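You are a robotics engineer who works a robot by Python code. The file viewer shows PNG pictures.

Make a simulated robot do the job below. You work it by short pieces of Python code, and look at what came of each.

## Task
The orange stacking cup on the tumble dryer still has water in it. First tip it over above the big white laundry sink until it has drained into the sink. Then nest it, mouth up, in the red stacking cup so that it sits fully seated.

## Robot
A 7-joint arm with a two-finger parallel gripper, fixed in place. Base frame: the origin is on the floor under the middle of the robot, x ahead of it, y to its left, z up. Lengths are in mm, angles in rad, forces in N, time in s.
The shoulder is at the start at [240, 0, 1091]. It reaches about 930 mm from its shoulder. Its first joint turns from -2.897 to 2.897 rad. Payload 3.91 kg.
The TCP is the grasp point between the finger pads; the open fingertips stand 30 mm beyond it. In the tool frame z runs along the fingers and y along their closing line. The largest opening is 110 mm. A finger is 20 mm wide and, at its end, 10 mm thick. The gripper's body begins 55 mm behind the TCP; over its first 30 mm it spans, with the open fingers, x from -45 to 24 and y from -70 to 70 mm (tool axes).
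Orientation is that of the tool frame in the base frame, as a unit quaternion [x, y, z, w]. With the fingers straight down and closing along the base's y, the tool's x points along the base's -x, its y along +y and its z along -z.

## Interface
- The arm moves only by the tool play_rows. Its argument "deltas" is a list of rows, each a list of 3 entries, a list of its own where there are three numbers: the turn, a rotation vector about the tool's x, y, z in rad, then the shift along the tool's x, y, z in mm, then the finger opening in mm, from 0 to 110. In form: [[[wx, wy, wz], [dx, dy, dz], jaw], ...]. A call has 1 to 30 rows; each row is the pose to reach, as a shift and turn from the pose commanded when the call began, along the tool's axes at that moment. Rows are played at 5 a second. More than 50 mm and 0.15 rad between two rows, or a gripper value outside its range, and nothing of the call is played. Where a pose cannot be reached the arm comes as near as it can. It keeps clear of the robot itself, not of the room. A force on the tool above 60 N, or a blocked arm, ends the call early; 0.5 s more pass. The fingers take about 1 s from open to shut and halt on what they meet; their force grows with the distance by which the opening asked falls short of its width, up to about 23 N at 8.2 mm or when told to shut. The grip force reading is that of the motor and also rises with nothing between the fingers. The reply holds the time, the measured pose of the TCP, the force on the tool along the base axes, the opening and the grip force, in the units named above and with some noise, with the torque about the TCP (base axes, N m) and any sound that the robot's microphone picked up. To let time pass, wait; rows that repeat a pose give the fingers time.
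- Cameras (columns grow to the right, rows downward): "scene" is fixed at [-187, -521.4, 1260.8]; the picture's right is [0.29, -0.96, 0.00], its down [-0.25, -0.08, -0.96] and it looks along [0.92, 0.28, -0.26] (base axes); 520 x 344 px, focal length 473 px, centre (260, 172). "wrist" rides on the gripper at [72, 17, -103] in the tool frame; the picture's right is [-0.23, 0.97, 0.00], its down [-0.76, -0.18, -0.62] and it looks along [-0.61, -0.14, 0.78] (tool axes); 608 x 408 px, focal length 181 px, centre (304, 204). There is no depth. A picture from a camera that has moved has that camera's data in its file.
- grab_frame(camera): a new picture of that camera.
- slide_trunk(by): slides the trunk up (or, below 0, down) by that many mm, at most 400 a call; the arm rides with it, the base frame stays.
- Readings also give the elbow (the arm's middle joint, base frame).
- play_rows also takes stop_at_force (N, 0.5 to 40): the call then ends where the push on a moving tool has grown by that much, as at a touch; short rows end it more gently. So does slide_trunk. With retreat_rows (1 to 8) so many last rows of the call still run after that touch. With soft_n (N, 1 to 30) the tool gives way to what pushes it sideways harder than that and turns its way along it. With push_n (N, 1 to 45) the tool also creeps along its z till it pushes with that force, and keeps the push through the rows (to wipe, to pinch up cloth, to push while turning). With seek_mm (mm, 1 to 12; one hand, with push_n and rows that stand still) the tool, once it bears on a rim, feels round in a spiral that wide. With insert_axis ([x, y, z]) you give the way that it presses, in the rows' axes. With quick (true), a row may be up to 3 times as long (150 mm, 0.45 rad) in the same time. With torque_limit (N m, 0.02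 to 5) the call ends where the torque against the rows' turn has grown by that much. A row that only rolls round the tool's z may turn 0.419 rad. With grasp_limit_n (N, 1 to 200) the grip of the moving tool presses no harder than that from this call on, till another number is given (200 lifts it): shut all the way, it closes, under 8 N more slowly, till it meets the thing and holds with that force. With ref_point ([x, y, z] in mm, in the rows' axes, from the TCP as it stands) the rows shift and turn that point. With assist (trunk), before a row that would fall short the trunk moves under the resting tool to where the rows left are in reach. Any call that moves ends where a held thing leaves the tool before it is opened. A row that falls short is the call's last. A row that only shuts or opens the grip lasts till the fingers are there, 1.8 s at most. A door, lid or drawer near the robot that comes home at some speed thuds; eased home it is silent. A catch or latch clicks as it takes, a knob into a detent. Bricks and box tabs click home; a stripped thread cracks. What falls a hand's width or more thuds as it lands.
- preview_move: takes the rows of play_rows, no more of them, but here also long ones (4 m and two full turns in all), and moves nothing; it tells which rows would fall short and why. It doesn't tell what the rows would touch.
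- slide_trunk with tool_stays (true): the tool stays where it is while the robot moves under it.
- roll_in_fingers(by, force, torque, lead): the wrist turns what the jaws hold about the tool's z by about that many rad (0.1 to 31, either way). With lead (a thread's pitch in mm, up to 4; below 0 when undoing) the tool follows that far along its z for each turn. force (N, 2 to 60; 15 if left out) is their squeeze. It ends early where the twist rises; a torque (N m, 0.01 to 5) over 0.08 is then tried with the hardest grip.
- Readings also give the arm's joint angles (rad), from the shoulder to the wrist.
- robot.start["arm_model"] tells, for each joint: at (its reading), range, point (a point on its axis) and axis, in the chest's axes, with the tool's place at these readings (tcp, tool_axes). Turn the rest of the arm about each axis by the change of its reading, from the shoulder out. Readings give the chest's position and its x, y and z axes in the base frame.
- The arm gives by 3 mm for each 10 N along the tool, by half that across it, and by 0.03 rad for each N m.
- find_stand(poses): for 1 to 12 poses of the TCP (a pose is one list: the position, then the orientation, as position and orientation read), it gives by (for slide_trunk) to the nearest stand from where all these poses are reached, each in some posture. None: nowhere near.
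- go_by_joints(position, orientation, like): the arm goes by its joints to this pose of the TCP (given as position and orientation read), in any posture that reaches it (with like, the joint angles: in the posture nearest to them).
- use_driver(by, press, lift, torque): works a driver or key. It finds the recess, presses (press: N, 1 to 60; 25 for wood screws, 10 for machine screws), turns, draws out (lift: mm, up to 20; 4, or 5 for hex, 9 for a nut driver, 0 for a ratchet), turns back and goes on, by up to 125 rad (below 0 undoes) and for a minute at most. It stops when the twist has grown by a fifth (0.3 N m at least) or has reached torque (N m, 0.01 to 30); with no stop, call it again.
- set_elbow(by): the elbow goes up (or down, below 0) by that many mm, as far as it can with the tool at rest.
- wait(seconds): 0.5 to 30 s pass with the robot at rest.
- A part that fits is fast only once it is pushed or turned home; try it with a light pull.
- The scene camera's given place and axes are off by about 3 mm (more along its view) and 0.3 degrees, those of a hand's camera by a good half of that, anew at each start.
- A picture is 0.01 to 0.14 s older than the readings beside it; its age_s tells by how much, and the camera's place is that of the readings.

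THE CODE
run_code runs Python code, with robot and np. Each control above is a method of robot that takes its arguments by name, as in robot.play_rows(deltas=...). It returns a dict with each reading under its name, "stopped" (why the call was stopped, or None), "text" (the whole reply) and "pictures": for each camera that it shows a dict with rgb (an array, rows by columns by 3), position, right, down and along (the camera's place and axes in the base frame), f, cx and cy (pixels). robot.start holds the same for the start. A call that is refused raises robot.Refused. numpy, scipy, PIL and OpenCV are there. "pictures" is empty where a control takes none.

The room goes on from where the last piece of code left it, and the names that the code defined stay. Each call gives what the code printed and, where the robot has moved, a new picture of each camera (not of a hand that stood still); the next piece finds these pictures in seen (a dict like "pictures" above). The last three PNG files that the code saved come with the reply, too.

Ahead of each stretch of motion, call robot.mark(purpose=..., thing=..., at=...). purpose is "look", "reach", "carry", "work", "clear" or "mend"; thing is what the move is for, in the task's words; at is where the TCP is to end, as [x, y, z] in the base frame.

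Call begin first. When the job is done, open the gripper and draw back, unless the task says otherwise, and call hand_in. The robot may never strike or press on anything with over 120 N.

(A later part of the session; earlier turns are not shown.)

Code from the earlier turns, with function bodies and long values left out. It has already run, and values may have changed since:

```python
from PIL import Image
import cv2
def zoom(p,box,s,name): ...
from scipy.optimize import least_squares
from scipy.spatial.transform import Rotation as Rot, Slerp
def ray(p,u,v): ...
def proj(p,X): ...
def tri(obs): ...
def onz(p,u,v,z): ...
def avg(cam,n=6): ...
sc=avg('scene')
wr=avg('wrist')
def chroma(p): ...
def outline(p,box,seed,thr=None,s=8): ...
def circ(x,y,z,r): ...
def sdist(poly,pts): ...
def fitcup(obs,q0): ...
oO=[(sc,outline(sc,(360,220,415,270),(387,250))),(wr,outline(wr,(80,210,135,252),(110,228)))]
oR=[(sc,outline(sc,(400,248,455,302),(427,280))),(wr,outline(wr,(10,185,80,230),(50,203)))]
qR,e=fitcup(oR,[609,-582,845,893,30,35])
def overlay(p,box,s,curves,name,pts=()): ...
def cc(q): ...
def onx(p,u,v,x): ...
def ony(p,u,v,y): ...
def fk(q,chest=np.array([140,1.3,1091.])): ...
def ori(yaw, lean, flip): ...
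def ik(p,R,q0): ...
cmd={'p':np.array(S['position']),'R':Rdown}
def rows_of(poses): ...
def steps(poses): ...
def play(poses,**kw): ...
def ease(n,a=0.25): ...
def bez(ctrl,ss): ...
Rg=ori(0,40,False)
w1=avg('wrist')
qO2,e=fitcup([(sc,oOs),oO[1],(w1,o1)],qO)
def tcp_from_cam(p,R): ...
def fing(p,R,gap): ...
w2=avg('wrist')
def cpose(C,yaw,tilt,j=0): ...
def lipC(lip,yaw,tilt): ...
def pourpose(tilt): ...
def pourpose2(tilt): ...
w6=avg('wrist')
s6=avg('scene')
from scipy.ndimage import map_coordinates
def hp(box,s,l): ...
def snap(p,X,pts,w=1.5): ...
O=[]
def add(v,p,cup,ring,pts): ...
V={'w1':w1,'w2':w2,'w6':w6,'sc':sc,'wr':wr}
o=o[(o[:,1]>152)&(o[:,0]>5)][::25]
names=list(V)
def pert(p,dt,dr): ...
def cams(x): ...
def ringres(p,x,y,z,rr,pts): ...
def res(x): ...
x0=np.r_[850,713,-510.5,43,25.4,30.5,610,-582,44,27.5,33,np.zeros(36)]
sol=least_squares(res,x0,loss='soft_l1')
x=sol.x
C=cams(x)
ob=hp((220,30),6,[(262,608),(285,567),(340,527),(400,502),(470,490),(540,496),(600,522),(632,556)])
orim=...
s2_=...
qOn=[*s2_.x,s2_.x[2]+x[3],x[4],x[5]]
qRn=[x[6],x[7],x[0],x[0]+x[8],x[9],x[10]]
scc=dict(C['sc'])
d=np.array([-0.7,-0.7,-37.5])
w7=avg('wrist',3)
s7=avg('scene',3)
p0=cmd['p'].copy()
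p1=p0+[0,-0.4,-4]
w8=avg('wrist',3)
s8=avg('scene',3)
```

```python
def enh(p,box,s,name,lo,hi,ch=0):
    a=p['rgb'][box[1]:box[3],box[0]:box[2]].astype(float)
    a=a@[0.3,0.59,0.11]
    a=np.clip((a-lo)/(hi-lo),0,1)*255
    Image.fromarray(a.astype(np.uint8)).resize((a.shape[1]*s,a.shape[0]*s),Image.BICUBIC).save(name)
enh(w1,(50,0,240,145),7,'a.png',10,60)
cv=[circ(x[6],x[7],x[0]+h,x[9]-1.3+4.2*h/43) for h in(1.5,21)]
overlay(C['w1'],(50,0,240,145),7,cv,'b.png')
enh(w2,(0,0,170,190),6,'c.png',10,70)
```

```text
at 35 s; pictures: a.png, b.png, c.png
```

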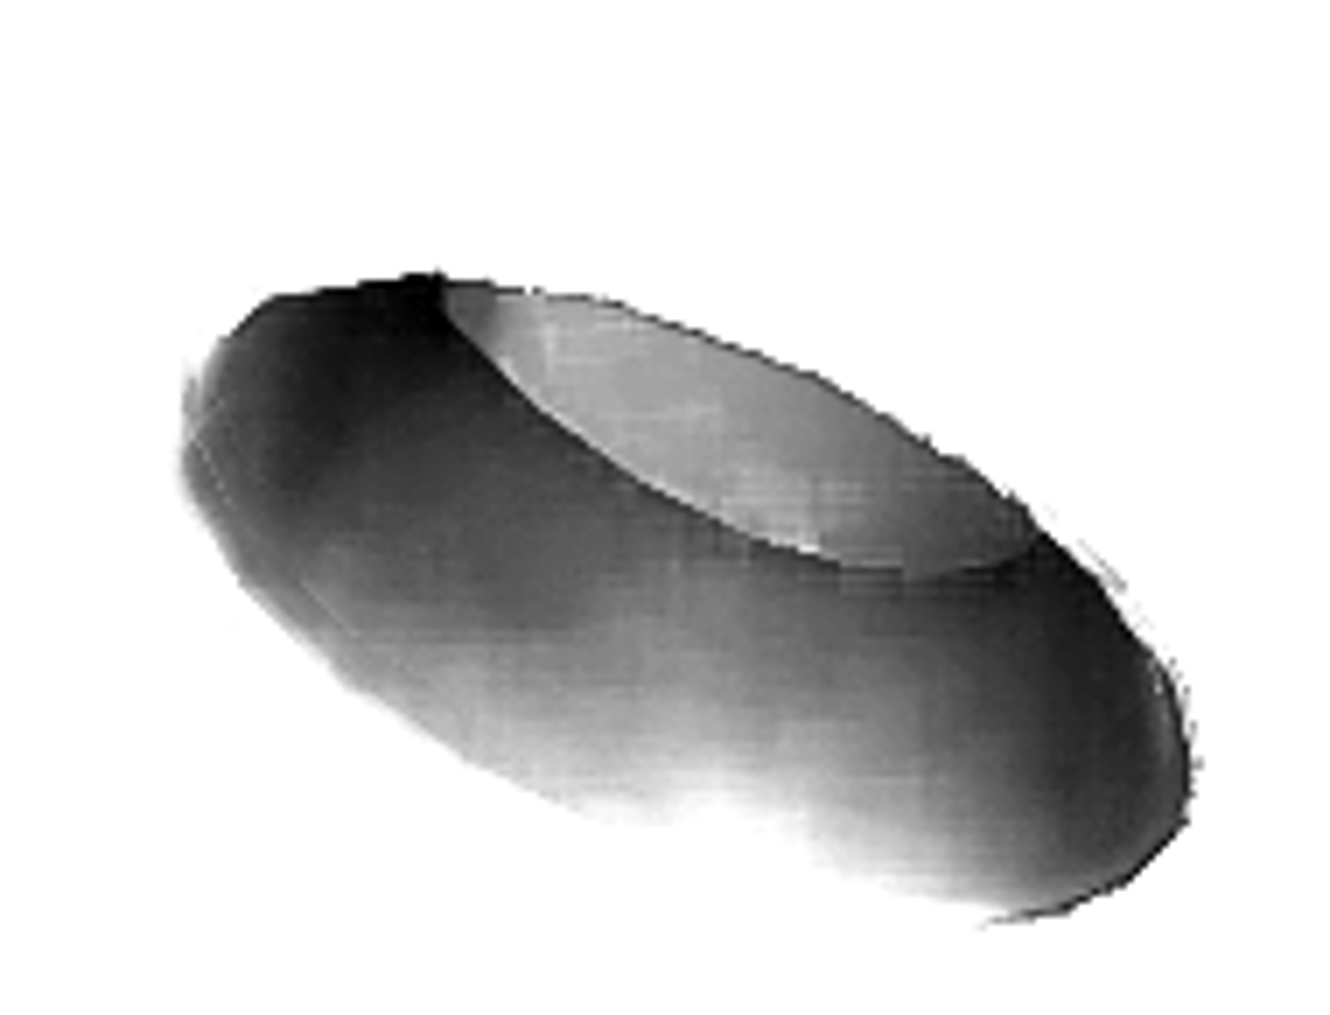

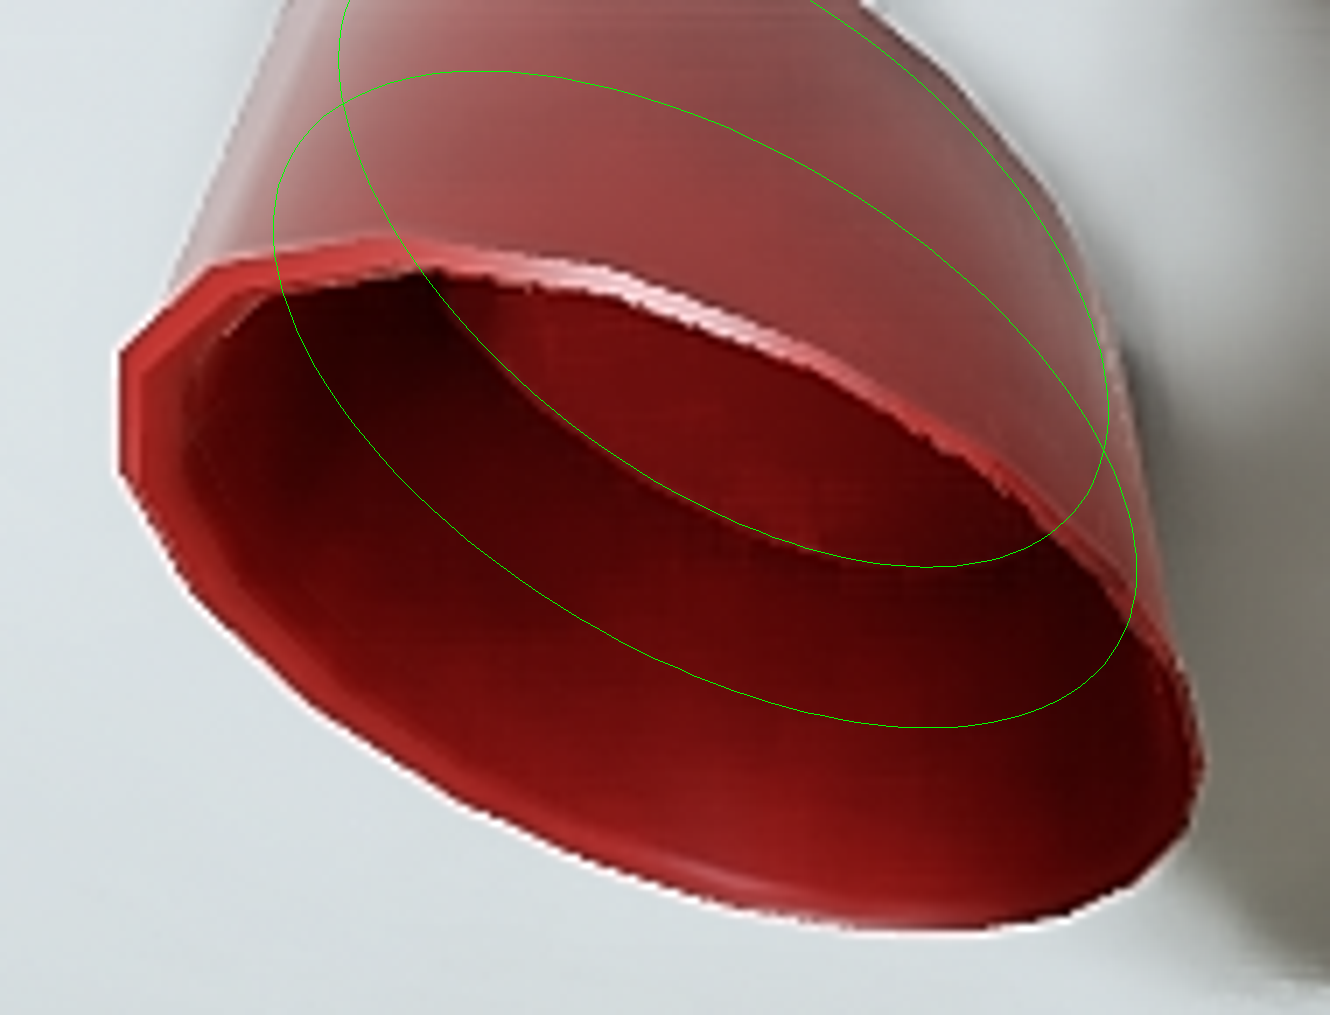

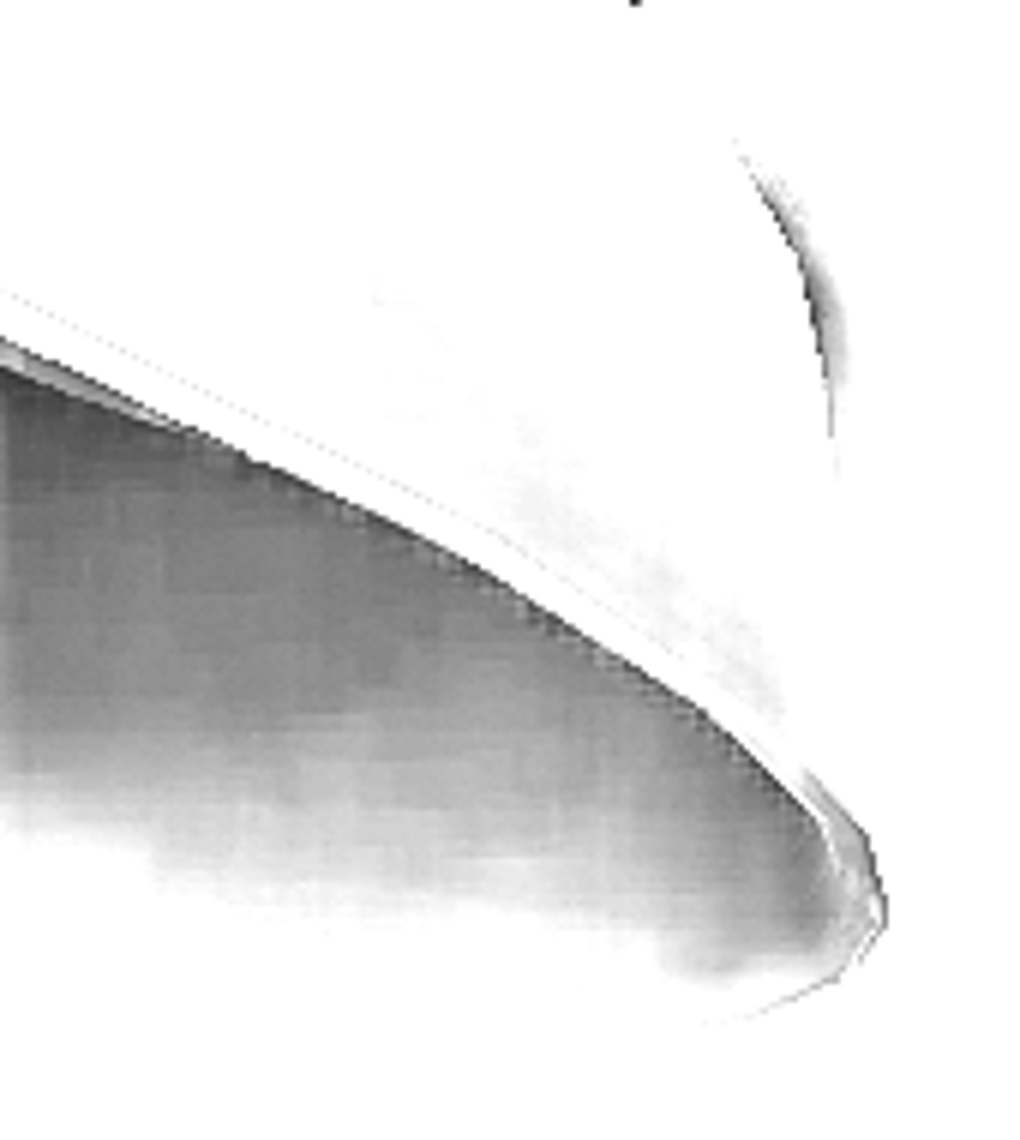

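```python
cw=C['w1']
cor=hp((50,0),7,[(612,268),(390,237),(213,267),(120,352),(120,470),(190,595),(305,705),(455,797)])
for u,v in cor:
    P=onz(cw,u,v,x[0]+x[8])[:2]-x[6:8];print(round(np.degrees(np.arctan2(P[1],P[0])),1),round(np.hypot(*P),2))
fl=hp((50,0),7,[(445,315),(490,365),(540,410),(590,448),(645,485),(700,513),(755,540),(830,562),(915,575),(980,566),(1030,545)])
s_=least_squares(lambda y:ringres(cw,x[6],x[7],y[0],y[1],fl),[852,26]);print('floor h,r',s_.x-[x[0],0],s_.fun)
inn=hp((50,0),7,[(265,298),(435,270),(620,300),(820,378),(950,455)])
print('inner near edge',[round(np.hypot(*(onz(cw,u,v,x[0]+x[8])[:2]-x[6:8])),2) for u,v in inn])
# side silhouettes -> radius vs height
def side(p,c,pts):
    for u,v in pts:
        o,d=ray(p,u,v);t=((np.array(c)-o[:2])@d[:2])/(d[:2]@d[:2]);P=o+d*t
        print('  h %.1f r %.2f'%(P[2]-x[0],np.hypot(*(P[:2]-c))))
print('red w1');side(cw,x[6:8],hp((50,0),7,[(288,5),(230,150),(175,283),(1100,330),(1140,480),(1172,630)]))
print('red w6');side(C['w6'],x[6:8],hp((220,30),6,[(197,260),(193,360),(190,460),(578,215),(610,300),(640,390)]))
print('orange w6');side(C['w6'],s2_.x[:2],hp((220,30),6,[(258,640),(255,760),(253,880),(642,580),(680,695),(705,770)]))
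w8=avg('wrist',6);zoom(w8,(245,75,355,205),10,'a.png')
enh(w8,(245,115,355,205),12,'b.png',0,70)
zoom(w8,(0,170,100,250),10,'c.png')
```

```text
145.4 33.99
163.8 33.82
-177.9 33.85
-159.9 33.94
-142.0 33.95
-123.9 34.15
-106.4 34.25
-88.0 33.67
floor h,r [ 3.4  26.04] [ 0.52  0.45  0.26  0.08  0.11 -0.2   0.12 -0.13  0.03 -0.44 -0.71]
inner near edge [np.float64(31.91), np.float64(32.09), np.float64(32.01), np.float64(31.75), np.float64(31.57)]
red w1
  h 2.6 r 29.27
  h 19.0 r 30.83
  h 32.7 r 32.20
  h -7.7 r 26.36
  h 11.2 r 29.37
  h 29.2 r 31.54
red w6
  h -3.8 r 28.03
  h 13.9 r 30.00
  h 30.6 r 31.74
  h -1.4 r 28.23
  h 14.6 r 30.27
  h 30.5 r 31.81
orange w6
  h 57.0 r 26.27
  h 74.7 r 28.31
  h 91.3 r 30.12
  h 57.1 r 26.51
  h 74.8 r 28.44
  h 85.8 r 29.66
at 35 s; pictures: a.png, b.png, c.png
```

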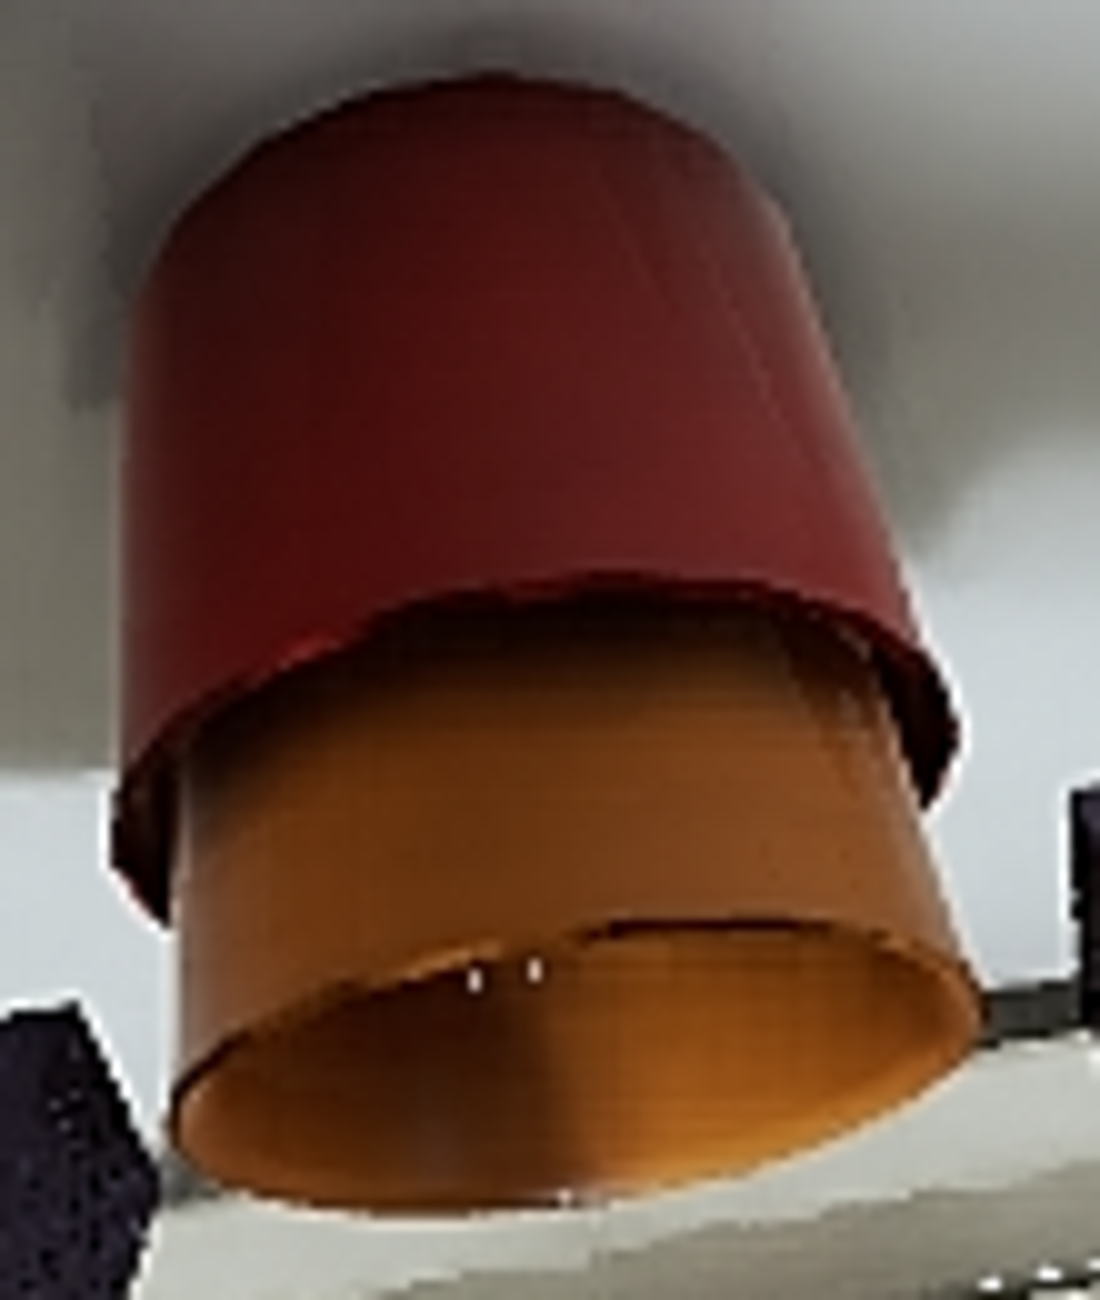

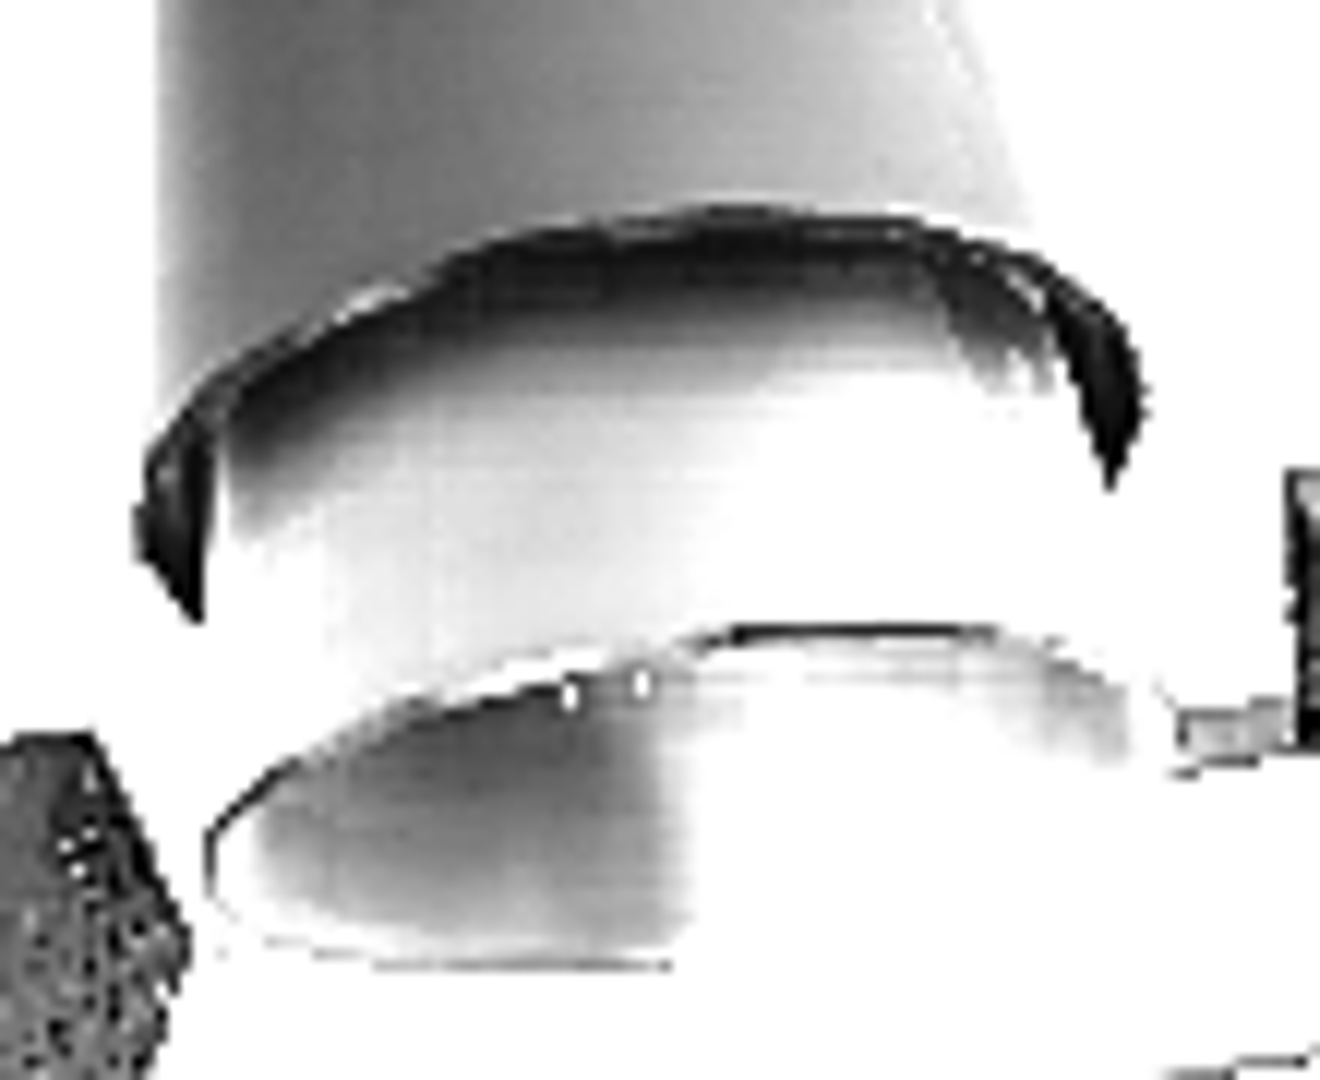

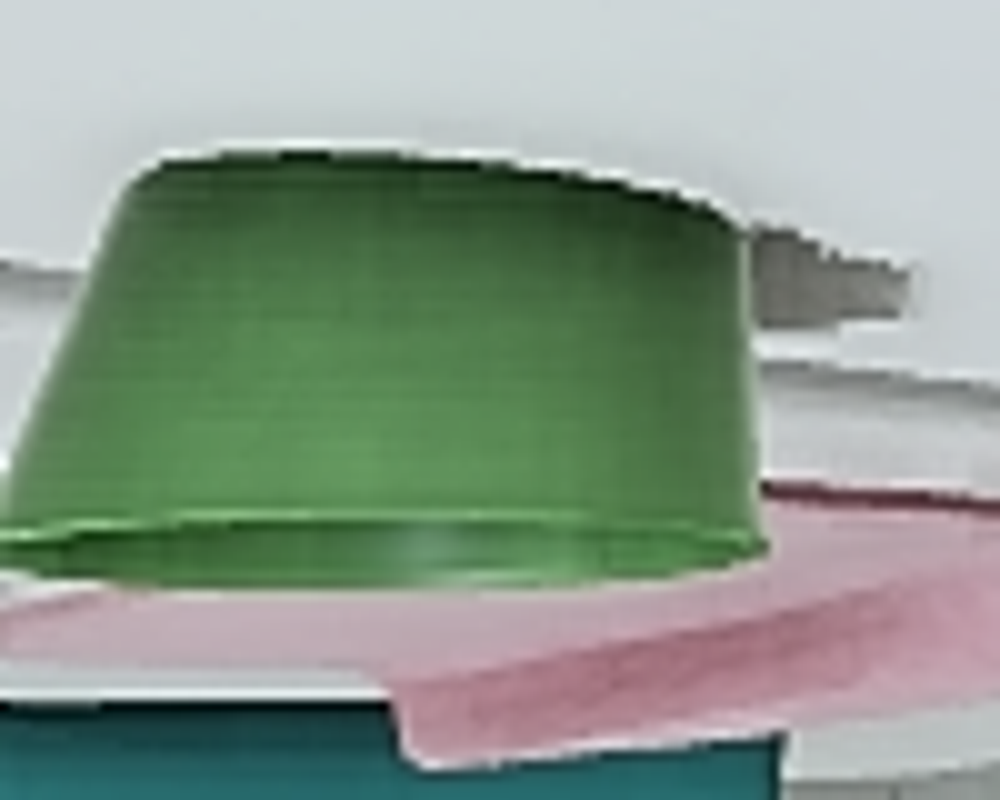

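```python
cmd['p']=np.array([599.7,-581.5,926.8]);cmd['R']=Rg
p0=cmd['p'].copy();ax=p0+[11.3,0,0]
def tw(deg,dz,j=0):
    Z=Rot.from_euler('z',deg,degrees=True);return (ax+Z.apply(p0-ax)+[0,0,dz],Z*Rg,j)
robot.mark(purpose='work',thing='orange stacking cup',at=tw(14,-2)[0].tolist())
r=play([tw(0,0)],grasp_limit_n=18)
r=play([tw(1,2.5),tw(5,4),tw(10,4),tw(14,2.5)])
wa=avg('wrist',1);zoom(wa,(220,60,390,220),6,'c.png')
r=play([tw(14,z) for z in(0.5,-1.5,-3,-4.5,-6,-7.5)],stop_at_force=15)
w9=avg('wrist',3);s9=avg('scene',3)
zoom(w9,(220,60,390,220),7,'a.png');zoom(s9,(380,200,480,305),9,'b.png')
```

```text
time: 36.6
position: [599.6, -581.5, 926.9]
orientation: [-0.001, 0.939, -0.002, 0.344]
wrist_force: [0.4, -0.6, 0.2]
mean force: [-0.16, 0.11, 0.31]
wrist_torque: [0.01, -0.02, -0.01]
finger_gap: 59.0
grasp_force: 15.9
joint angles: [0.609, 1.791, 1.899, 1.257, -1.206, -1.527, -1.89]
elbow: [509.9, -229.8, 1158.8]
joints allow a turn about the tool's z of: [4.887, -2.094]
trunk travel left (down, up): [-605.0, 77.0]
chest position: [139.8, 0.1, 1091.0]
chest axes: [[1.0, 0.0, 0.0], [0.0, 1.0, 0.0], [0.0, 0.0, 1.0]]
cmd [ 599.7 -581.5  926.8] rot err [-4.44 -4.19  0.51]
time: 37.9
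position: [599.8, -584.3, 928.3]
orientation: [-0.115, 0.932, 0.043, 0.341]
wrist_force: [-0.1, -0.3, 3.2]
wrist_torque: [-0.06, -0.04, -0.03]
finger_gap: 59.0
grasp_force: 16.4
joint angles: [0.719, 1.74, 1.892, 1.044, -1.241, -1.667, -1.983]
elbow: [484.7, -259.8, 1139.6]
joints allow a turn about the tool's z of: [4.887, -1.047]
trunk travel left (down, up): [-605.0, 77.0]
chest position: [139.7, 0.2, 1091.1]
chest axes: [[1.0, 0.0, 0.0001], [0.0, 1.0, -0.0001], [-0.0001, 0.0001, 1.0]]
cmd [ 600.04 -584.23  929.3 ] rot err [ 2.54 -3.06  1.82]
time: 40.0
position: [598.8, -585.4, 925.2]
orientation: [-0.115, 0.931, 0.04, 0.344]
wrist_force: [1.0, -0.5, 3.0]
wrist_torque: [0.0, 0.02, -0.02]
finger_gap: 58.4
grasp_force: 15.1
joint angles: [0.721, 1.735, 1.888, 1.045, -1.225, -1.669, -1.988]
elbow: [485.8, -262.9, 1136.7]
joints allow a turn about the tool's z of: [4.887, -1.047]
trunk travel left (down, up): [-606.0, 77.0]
chest position: [139.6, 0.3, 1090.9]
chest axes: [[1.0, 0.0, 0.0002], [0.0, 1.0, -0.0002], [-0.0002, 0.0002, 1.0]]
stopped in row 6: the force on the tool changed by as much as was asked; the commanded pose now lies on the row's line, as far along as the tool got
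cmd [ 598.8 -585.4  925.2] rot err [0. 0. 0.]
at 40 s; pictures: scene, wrist, c.png, a.png, b.png
```

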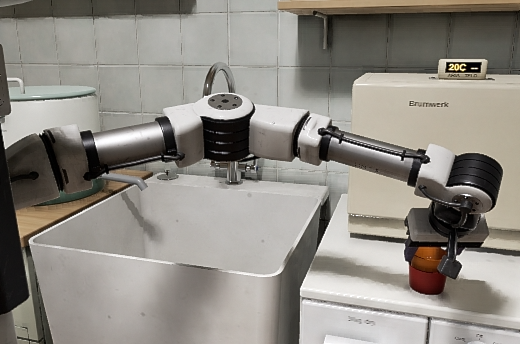

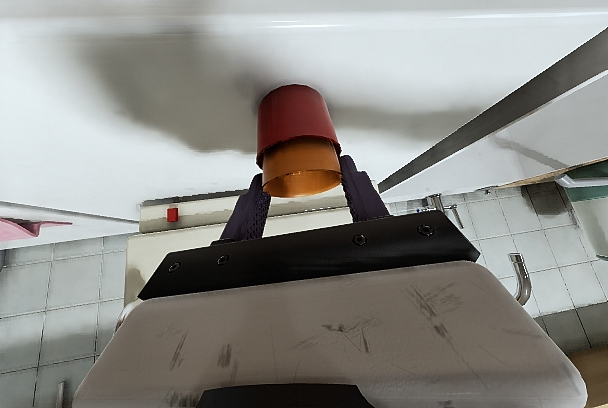

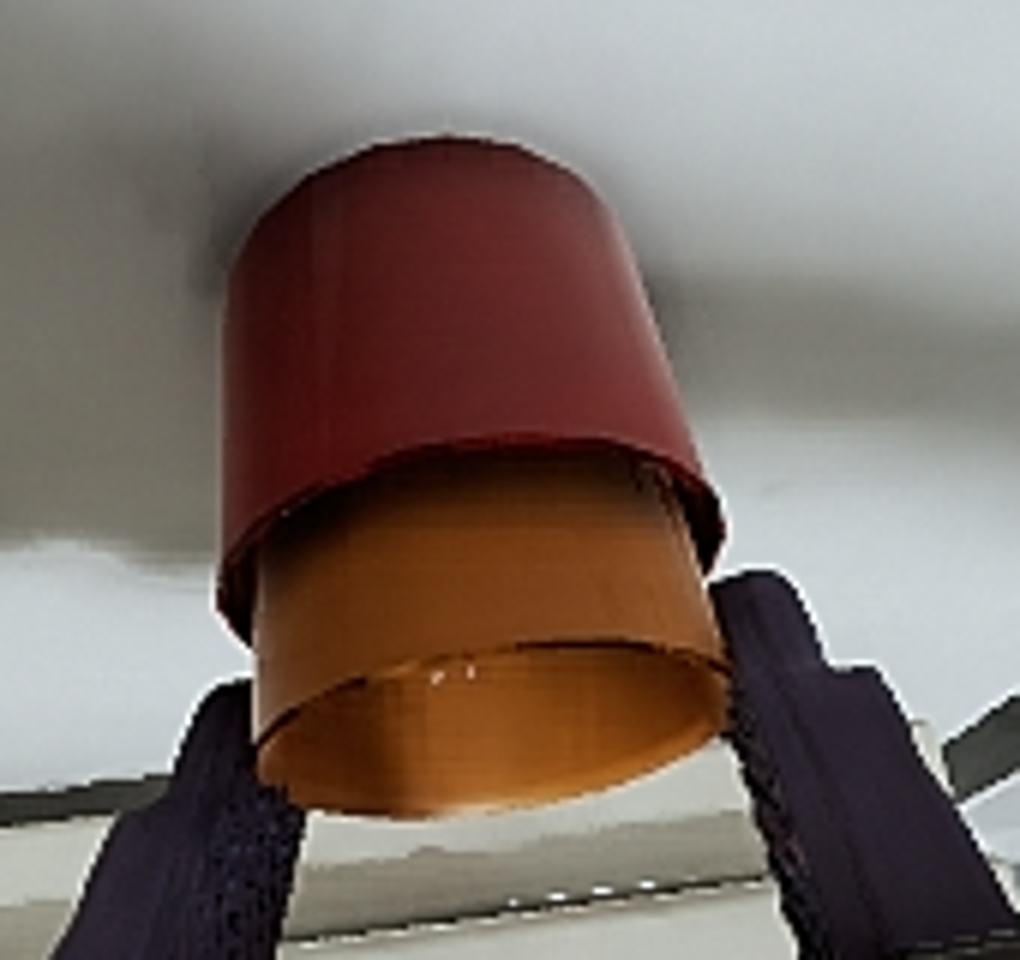

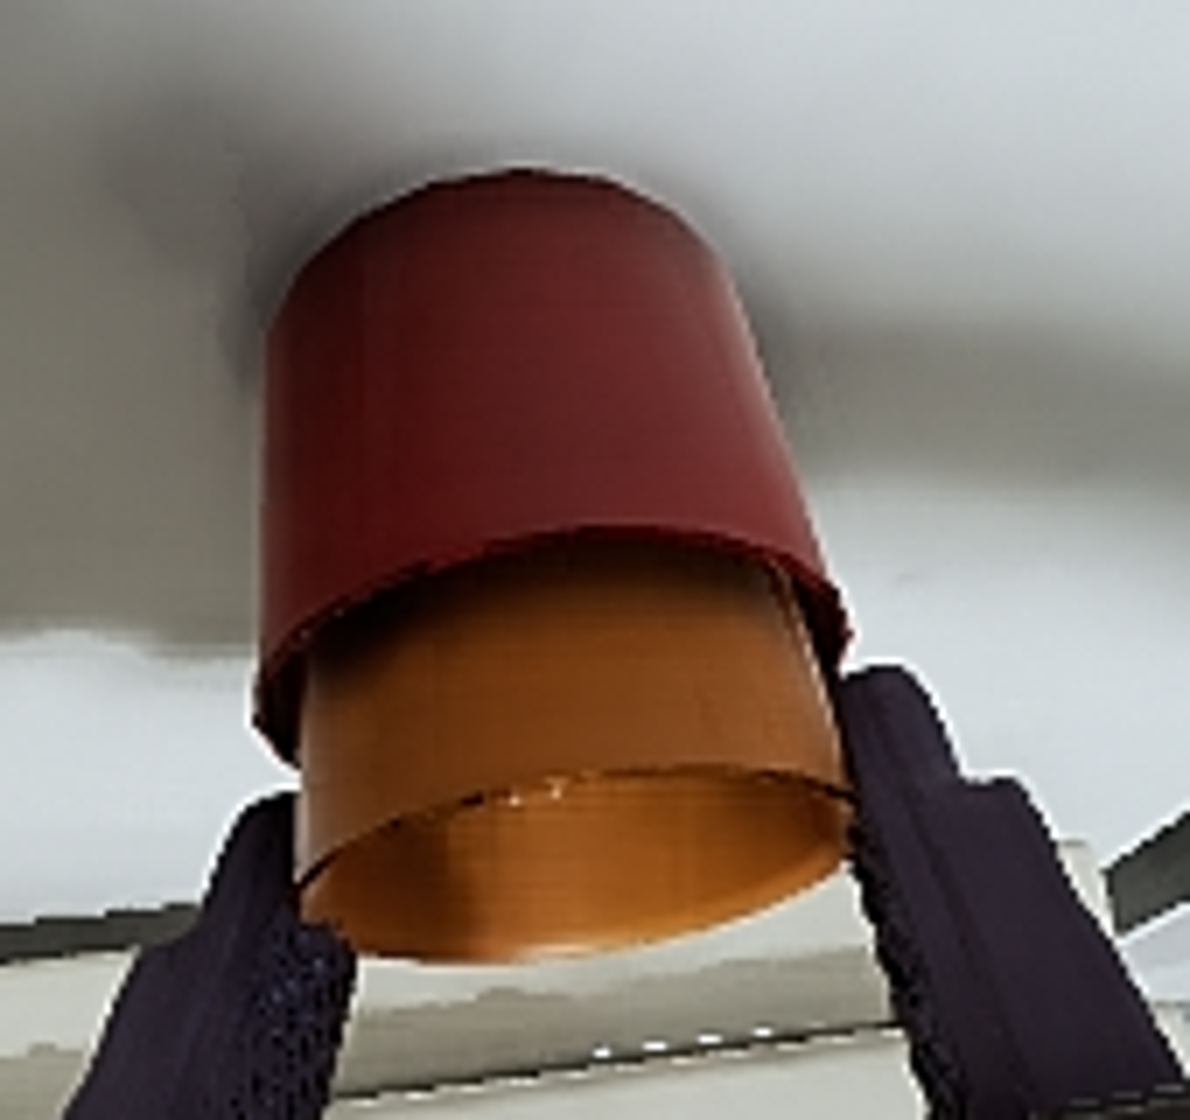

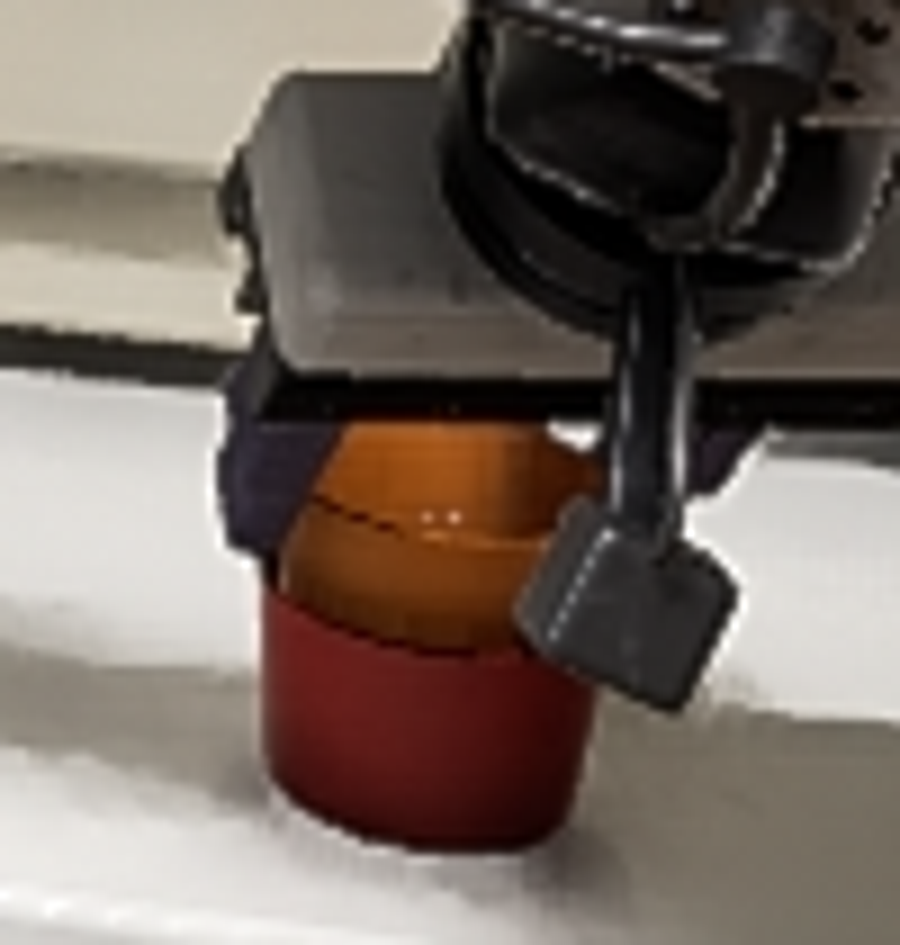

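```python
def edgepts(p,c,z,rr,angs,w=3):
    g=p['rgb'].astype(float)@[0.3,0.59,0.11];out=[]
    for a in np.radians(angs):
        P=lambda a:proj(p,np.array([c[0]+rr*np.cos(a),c[1]+rr*np.sin(a),z]))[0]
        t=P(a+.01)-P(a-.01);nn=np.array([t[1],-t[0]])/np.linalg.norm(t);a0=P(a)
        d=np.linspace(-w,w,121);f=lambda d:map_coordinates(g,[(a0[1]+d*nn[1])-.5,(a0[0]+d*nn[0])-.5],order=3)
        k=np.argmax(np.abs(f(d+.8)-f(d-.8)));out.append(a0+nn*d[k])
    return np.array(out)
def mount(p): return pert(p,x[11:14]*1.7,x[14:17]*0.003)
for nm,p in(('w6',w6),('w7',w7),('w8',w8),('wa',wa),('w9',w9)):
    p=mount(p);az=np.degrees(np.arctan2(*(p['position'][:2]-x[6:8])[::-1]))%360
    e=edgepts(p,x[6:8],x[0],28.2,np.arange(az-55,az+55,1.0))
    P=np.array([onz(p,u,v,x[0])[:2] for u,v in e])
    c=least_squares(lambda c:np.linalg.norm(P-c,axis=1)-28.2,x[6:8],loss='soft_l1',f_scale=.3).x
    D=P-c;a=np.arctan2(D[:,1],D[:,0]);rr=np.clip(np.linalg.norm(D,axis=1)-28.2,-.7,.7)
    am=a%(2*np.pi)-np.radians(az)
    k=np.linalg.lstsq(np.stack([np.cos(20*a),np.sin(20*a),1+0*a,am,am**2],1),rr,rcond=None)[0]
    print(nm,'centre',c,'amp %.2f'%np.hypot(k[0],k[1]),'corner phase %.1f'%((np.degrees(np.arctan2(k[1],k[0]))/20)%18))
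ims=[]
for p in(w8,avg('wrist',8)):
    a=p['rgb'][75:205,245:355].astype(np.float32)@np.float32([0.3,0.59,0.11]);a=(a-cv2.GaussianBlur(a,(0,0),2.5))*25+128
    ims.append(cv2.resize(np.clip(a,0,255).astype(np.uint8),None,fx=7,fy=7,interpolation=cv2.INTER_CUBIC))
Image.fromarray(np.hstack(ims)).save('a.png')
```

```text
w6 centre [ 612.87 -583.44] amp 0.15 corner phase 1.5
w7 centre [ 612.7  -582.89] amp 0.13 corner phase 0.5
w8 centre [ 614.62 -583.2 ] amp 0.12 corner phase 1.0
wa centre [ 611.58 -581.73] amp 0.11 corner phase 14.1
w9 centre [ 612.13 -583.85] amp 0.16 corner phase 15.2
at 40 s; pictures: a.png
```

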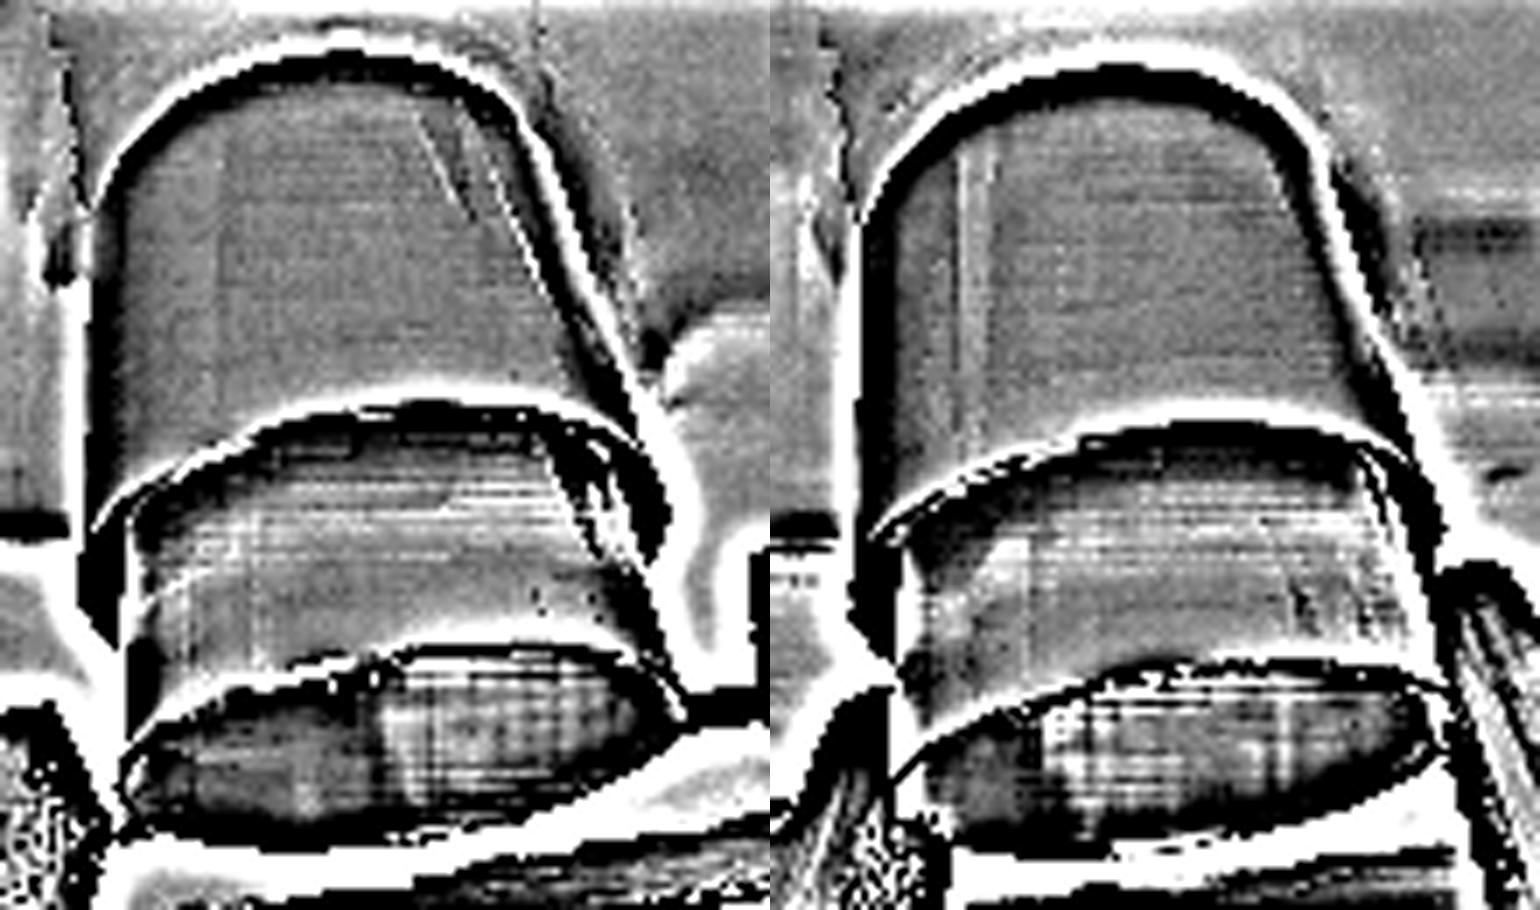

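```python
cmd['R']=tw(14,0)[1];cmd['p']=np.array([599.3,-584.8,925.0])
p0=cmd['p'].copy();R0=cmd['R'];ax=p0+Rot.from_euler('z',14,degrees=True).apply([11.8,0,0])
def tw(deg,dz,j=0):
    Z=Rot.from_euler('z',deg,degrees=True);return (ax+Z.apply(p0-ax)+[0,0,dz],Z*R0,j)
robot.mark(purpose='work',thing='orange stacking cup',at=tw(0,9)[0].tolist())
r=play([tw(0,3),tw(0,6.5),tw(0,9)])
wb=avg('wrist',3);sb=avg('scene',3)
zoom(wb,(220,60,390,220),7,'a.png');zoom(sb,(380,200,480,305),9,'b.png')
```

```text
time: 41.0
position: [598.7, -585.0, 933.3]
orientation: [-0.117, 0.932, 0.04, 0.339]
wrist_force: [0.2, -0.1, 0.1]
wrist_torque: [0.02, 0.02, 0.01]
finger_gap: 58.4
grasp_force: 15.2
joint angles: [0.714, 1.744, 1.876, 1.049, -1.232, -1.676, -1.979]
elbow: [489.0, -258.2, 1142.4]
joints allow a turn about the tool's z of: [4.887, -1.047]
trunk travel left (down, up): [-606.0, 77.0]
chest position: [139.8, 0.1, 1091.0]
chest axes: [[1.0, 0.0, 0.0], [0.0, 1.0, 0.0], [0.0, 0.0, 1.0]]
cmd [ 599.3 -584.8  934. ] rot err [-4.87 -0.18  3.68]
at 41 s; pictures: scene, wrist, a.png, b.png
```

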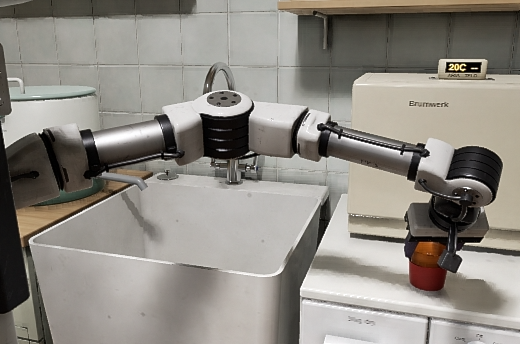

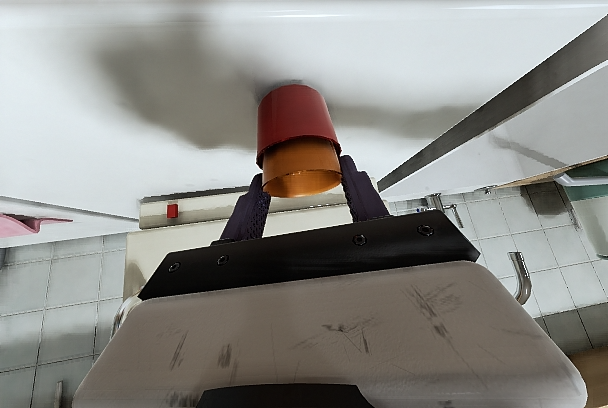

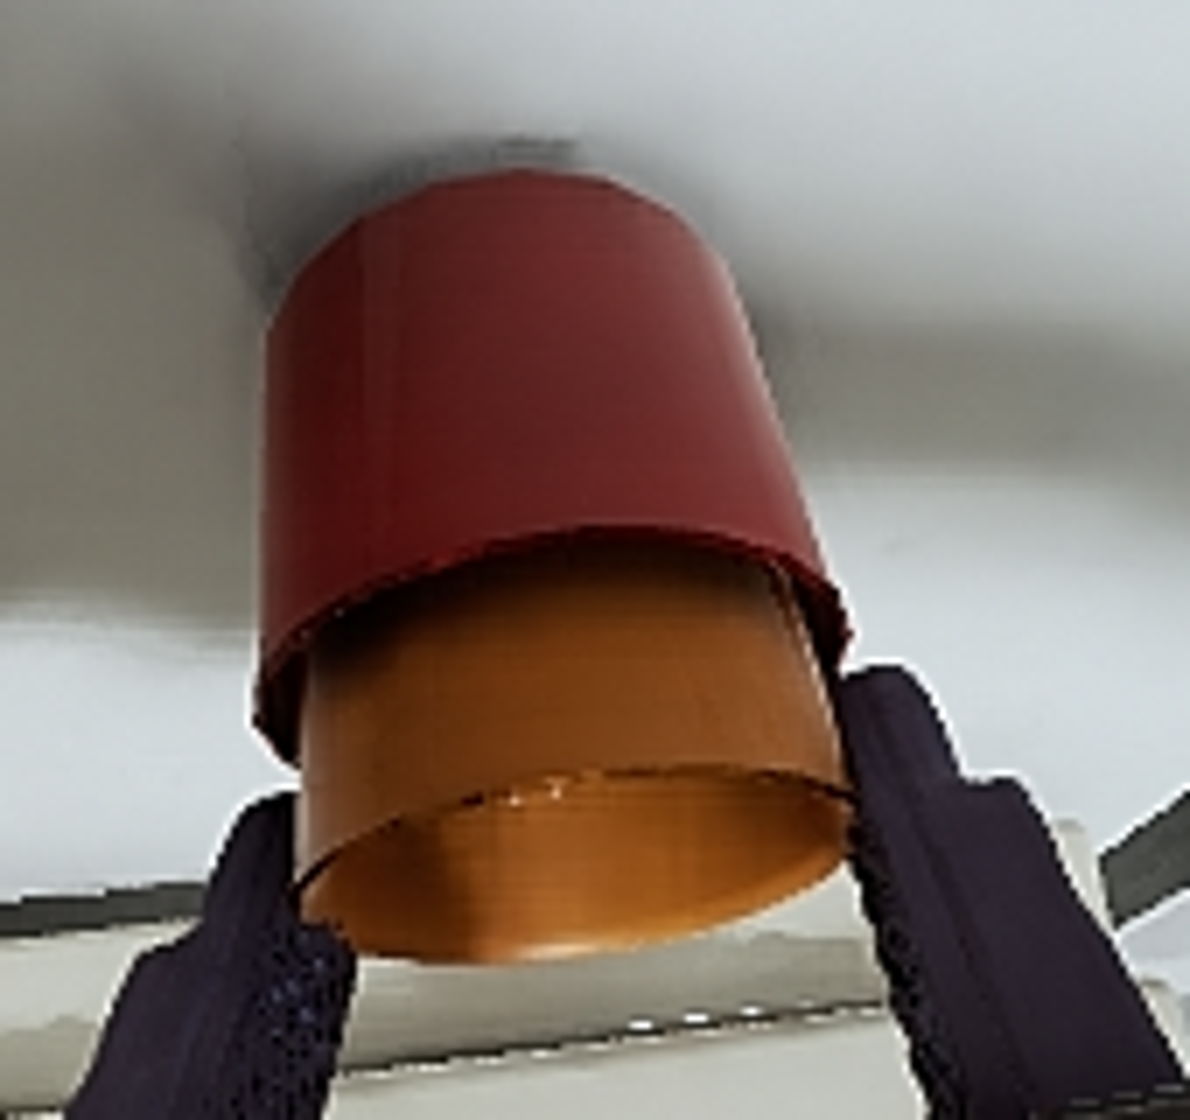

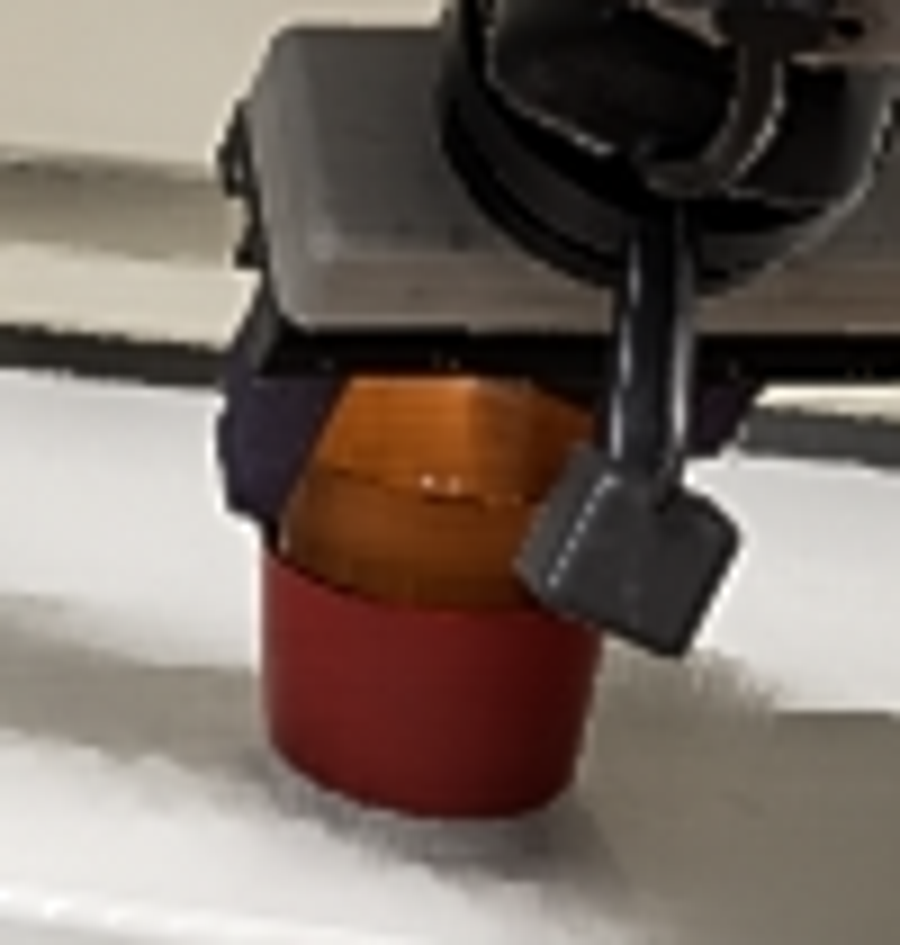

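```python
robot.mark(purpose='carry',thing='orange stacking cup',at=tw(0,0.7)[0].tolist())
r=play([tw(0,6),tw(0,2.5),tw(0,0.7)])
robot.mark(purpose='reach',thing='orange stacking cup',at=tw(0,24)[0].tolist())
r=play([tw(0,0.7,72),tw(0,8,72),tw(0,18,72),tw(0,25,72),tw(0,26,68),tw(0,25,52)])
wc=avg('wrist',3);sc_=avg('scene',3)
zoom(wc,(220,40,390,220),6,'a.png');zoom(sc_,(380,200,480,305),9,'b.png')
```

```text
time: 41.8
position: [599.7, -584.9, 925.7]
orientation: [-0.117, 0.932, 0.04, 0.341]
wrist_force: [-0.6, -0.4, 1.0]
wrist_torque: [0.0, -0.04, -0.01]
finger_gap: 58.4
grasp_force: 15.3
joint angles: [0.716, 1.731, 1.878, 1.049, -1.223, -1.67, -1.986]
elbow: [488.4, -260.6, 1136.7]
joints allow a turn about the tool's z of: [4.887, -1.047]
trunk travel left (down, up): [-606.0, 77.0]
chest position: [139.8, 0.1, 1091.0]
chest axes: [[1.0, 0.0, 0.0001], [0.0, 1.0, 0.0], [-0.0001, 0.0, 1.0]]
cmd [ 599.3 -584.8  925.7] rot err [-4.41 -3.91  3.51]
time: 43.9
position: [600.1, -584.9, 949.6]
orientation: [-0.114, 0.932, 0.043, 0.34]
wrist_force: [-0.1, 0.0, -0.3]
wrist_torque: [-0.01, 0.03, -0.01]
finger_gap: 52.7
grasp_force: 0.0
joint angles: [0.714, 1.756, 1.852, 1.038, -1.229, -1.702, -1.955]
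elbow: [487.6, -258.6, 1147.0]
joints allow a turn about the tool's z of: [4.887, -1.047]
trunk travel left (down, up): [-606.0, 77.0]
chest position: [139.8, 0.1, 1091.0]
chest axes: [[1.0, 0.0, 0.0], [0.0, 1.0, 0.0], [0.0, 0.0, 1.0]]
cmd [ 599.3 -584.8  950. ] rot err [ 2.99 -1.11  0.04]
at 44 s; pictures: scene, wrist, a.png, b.png
```

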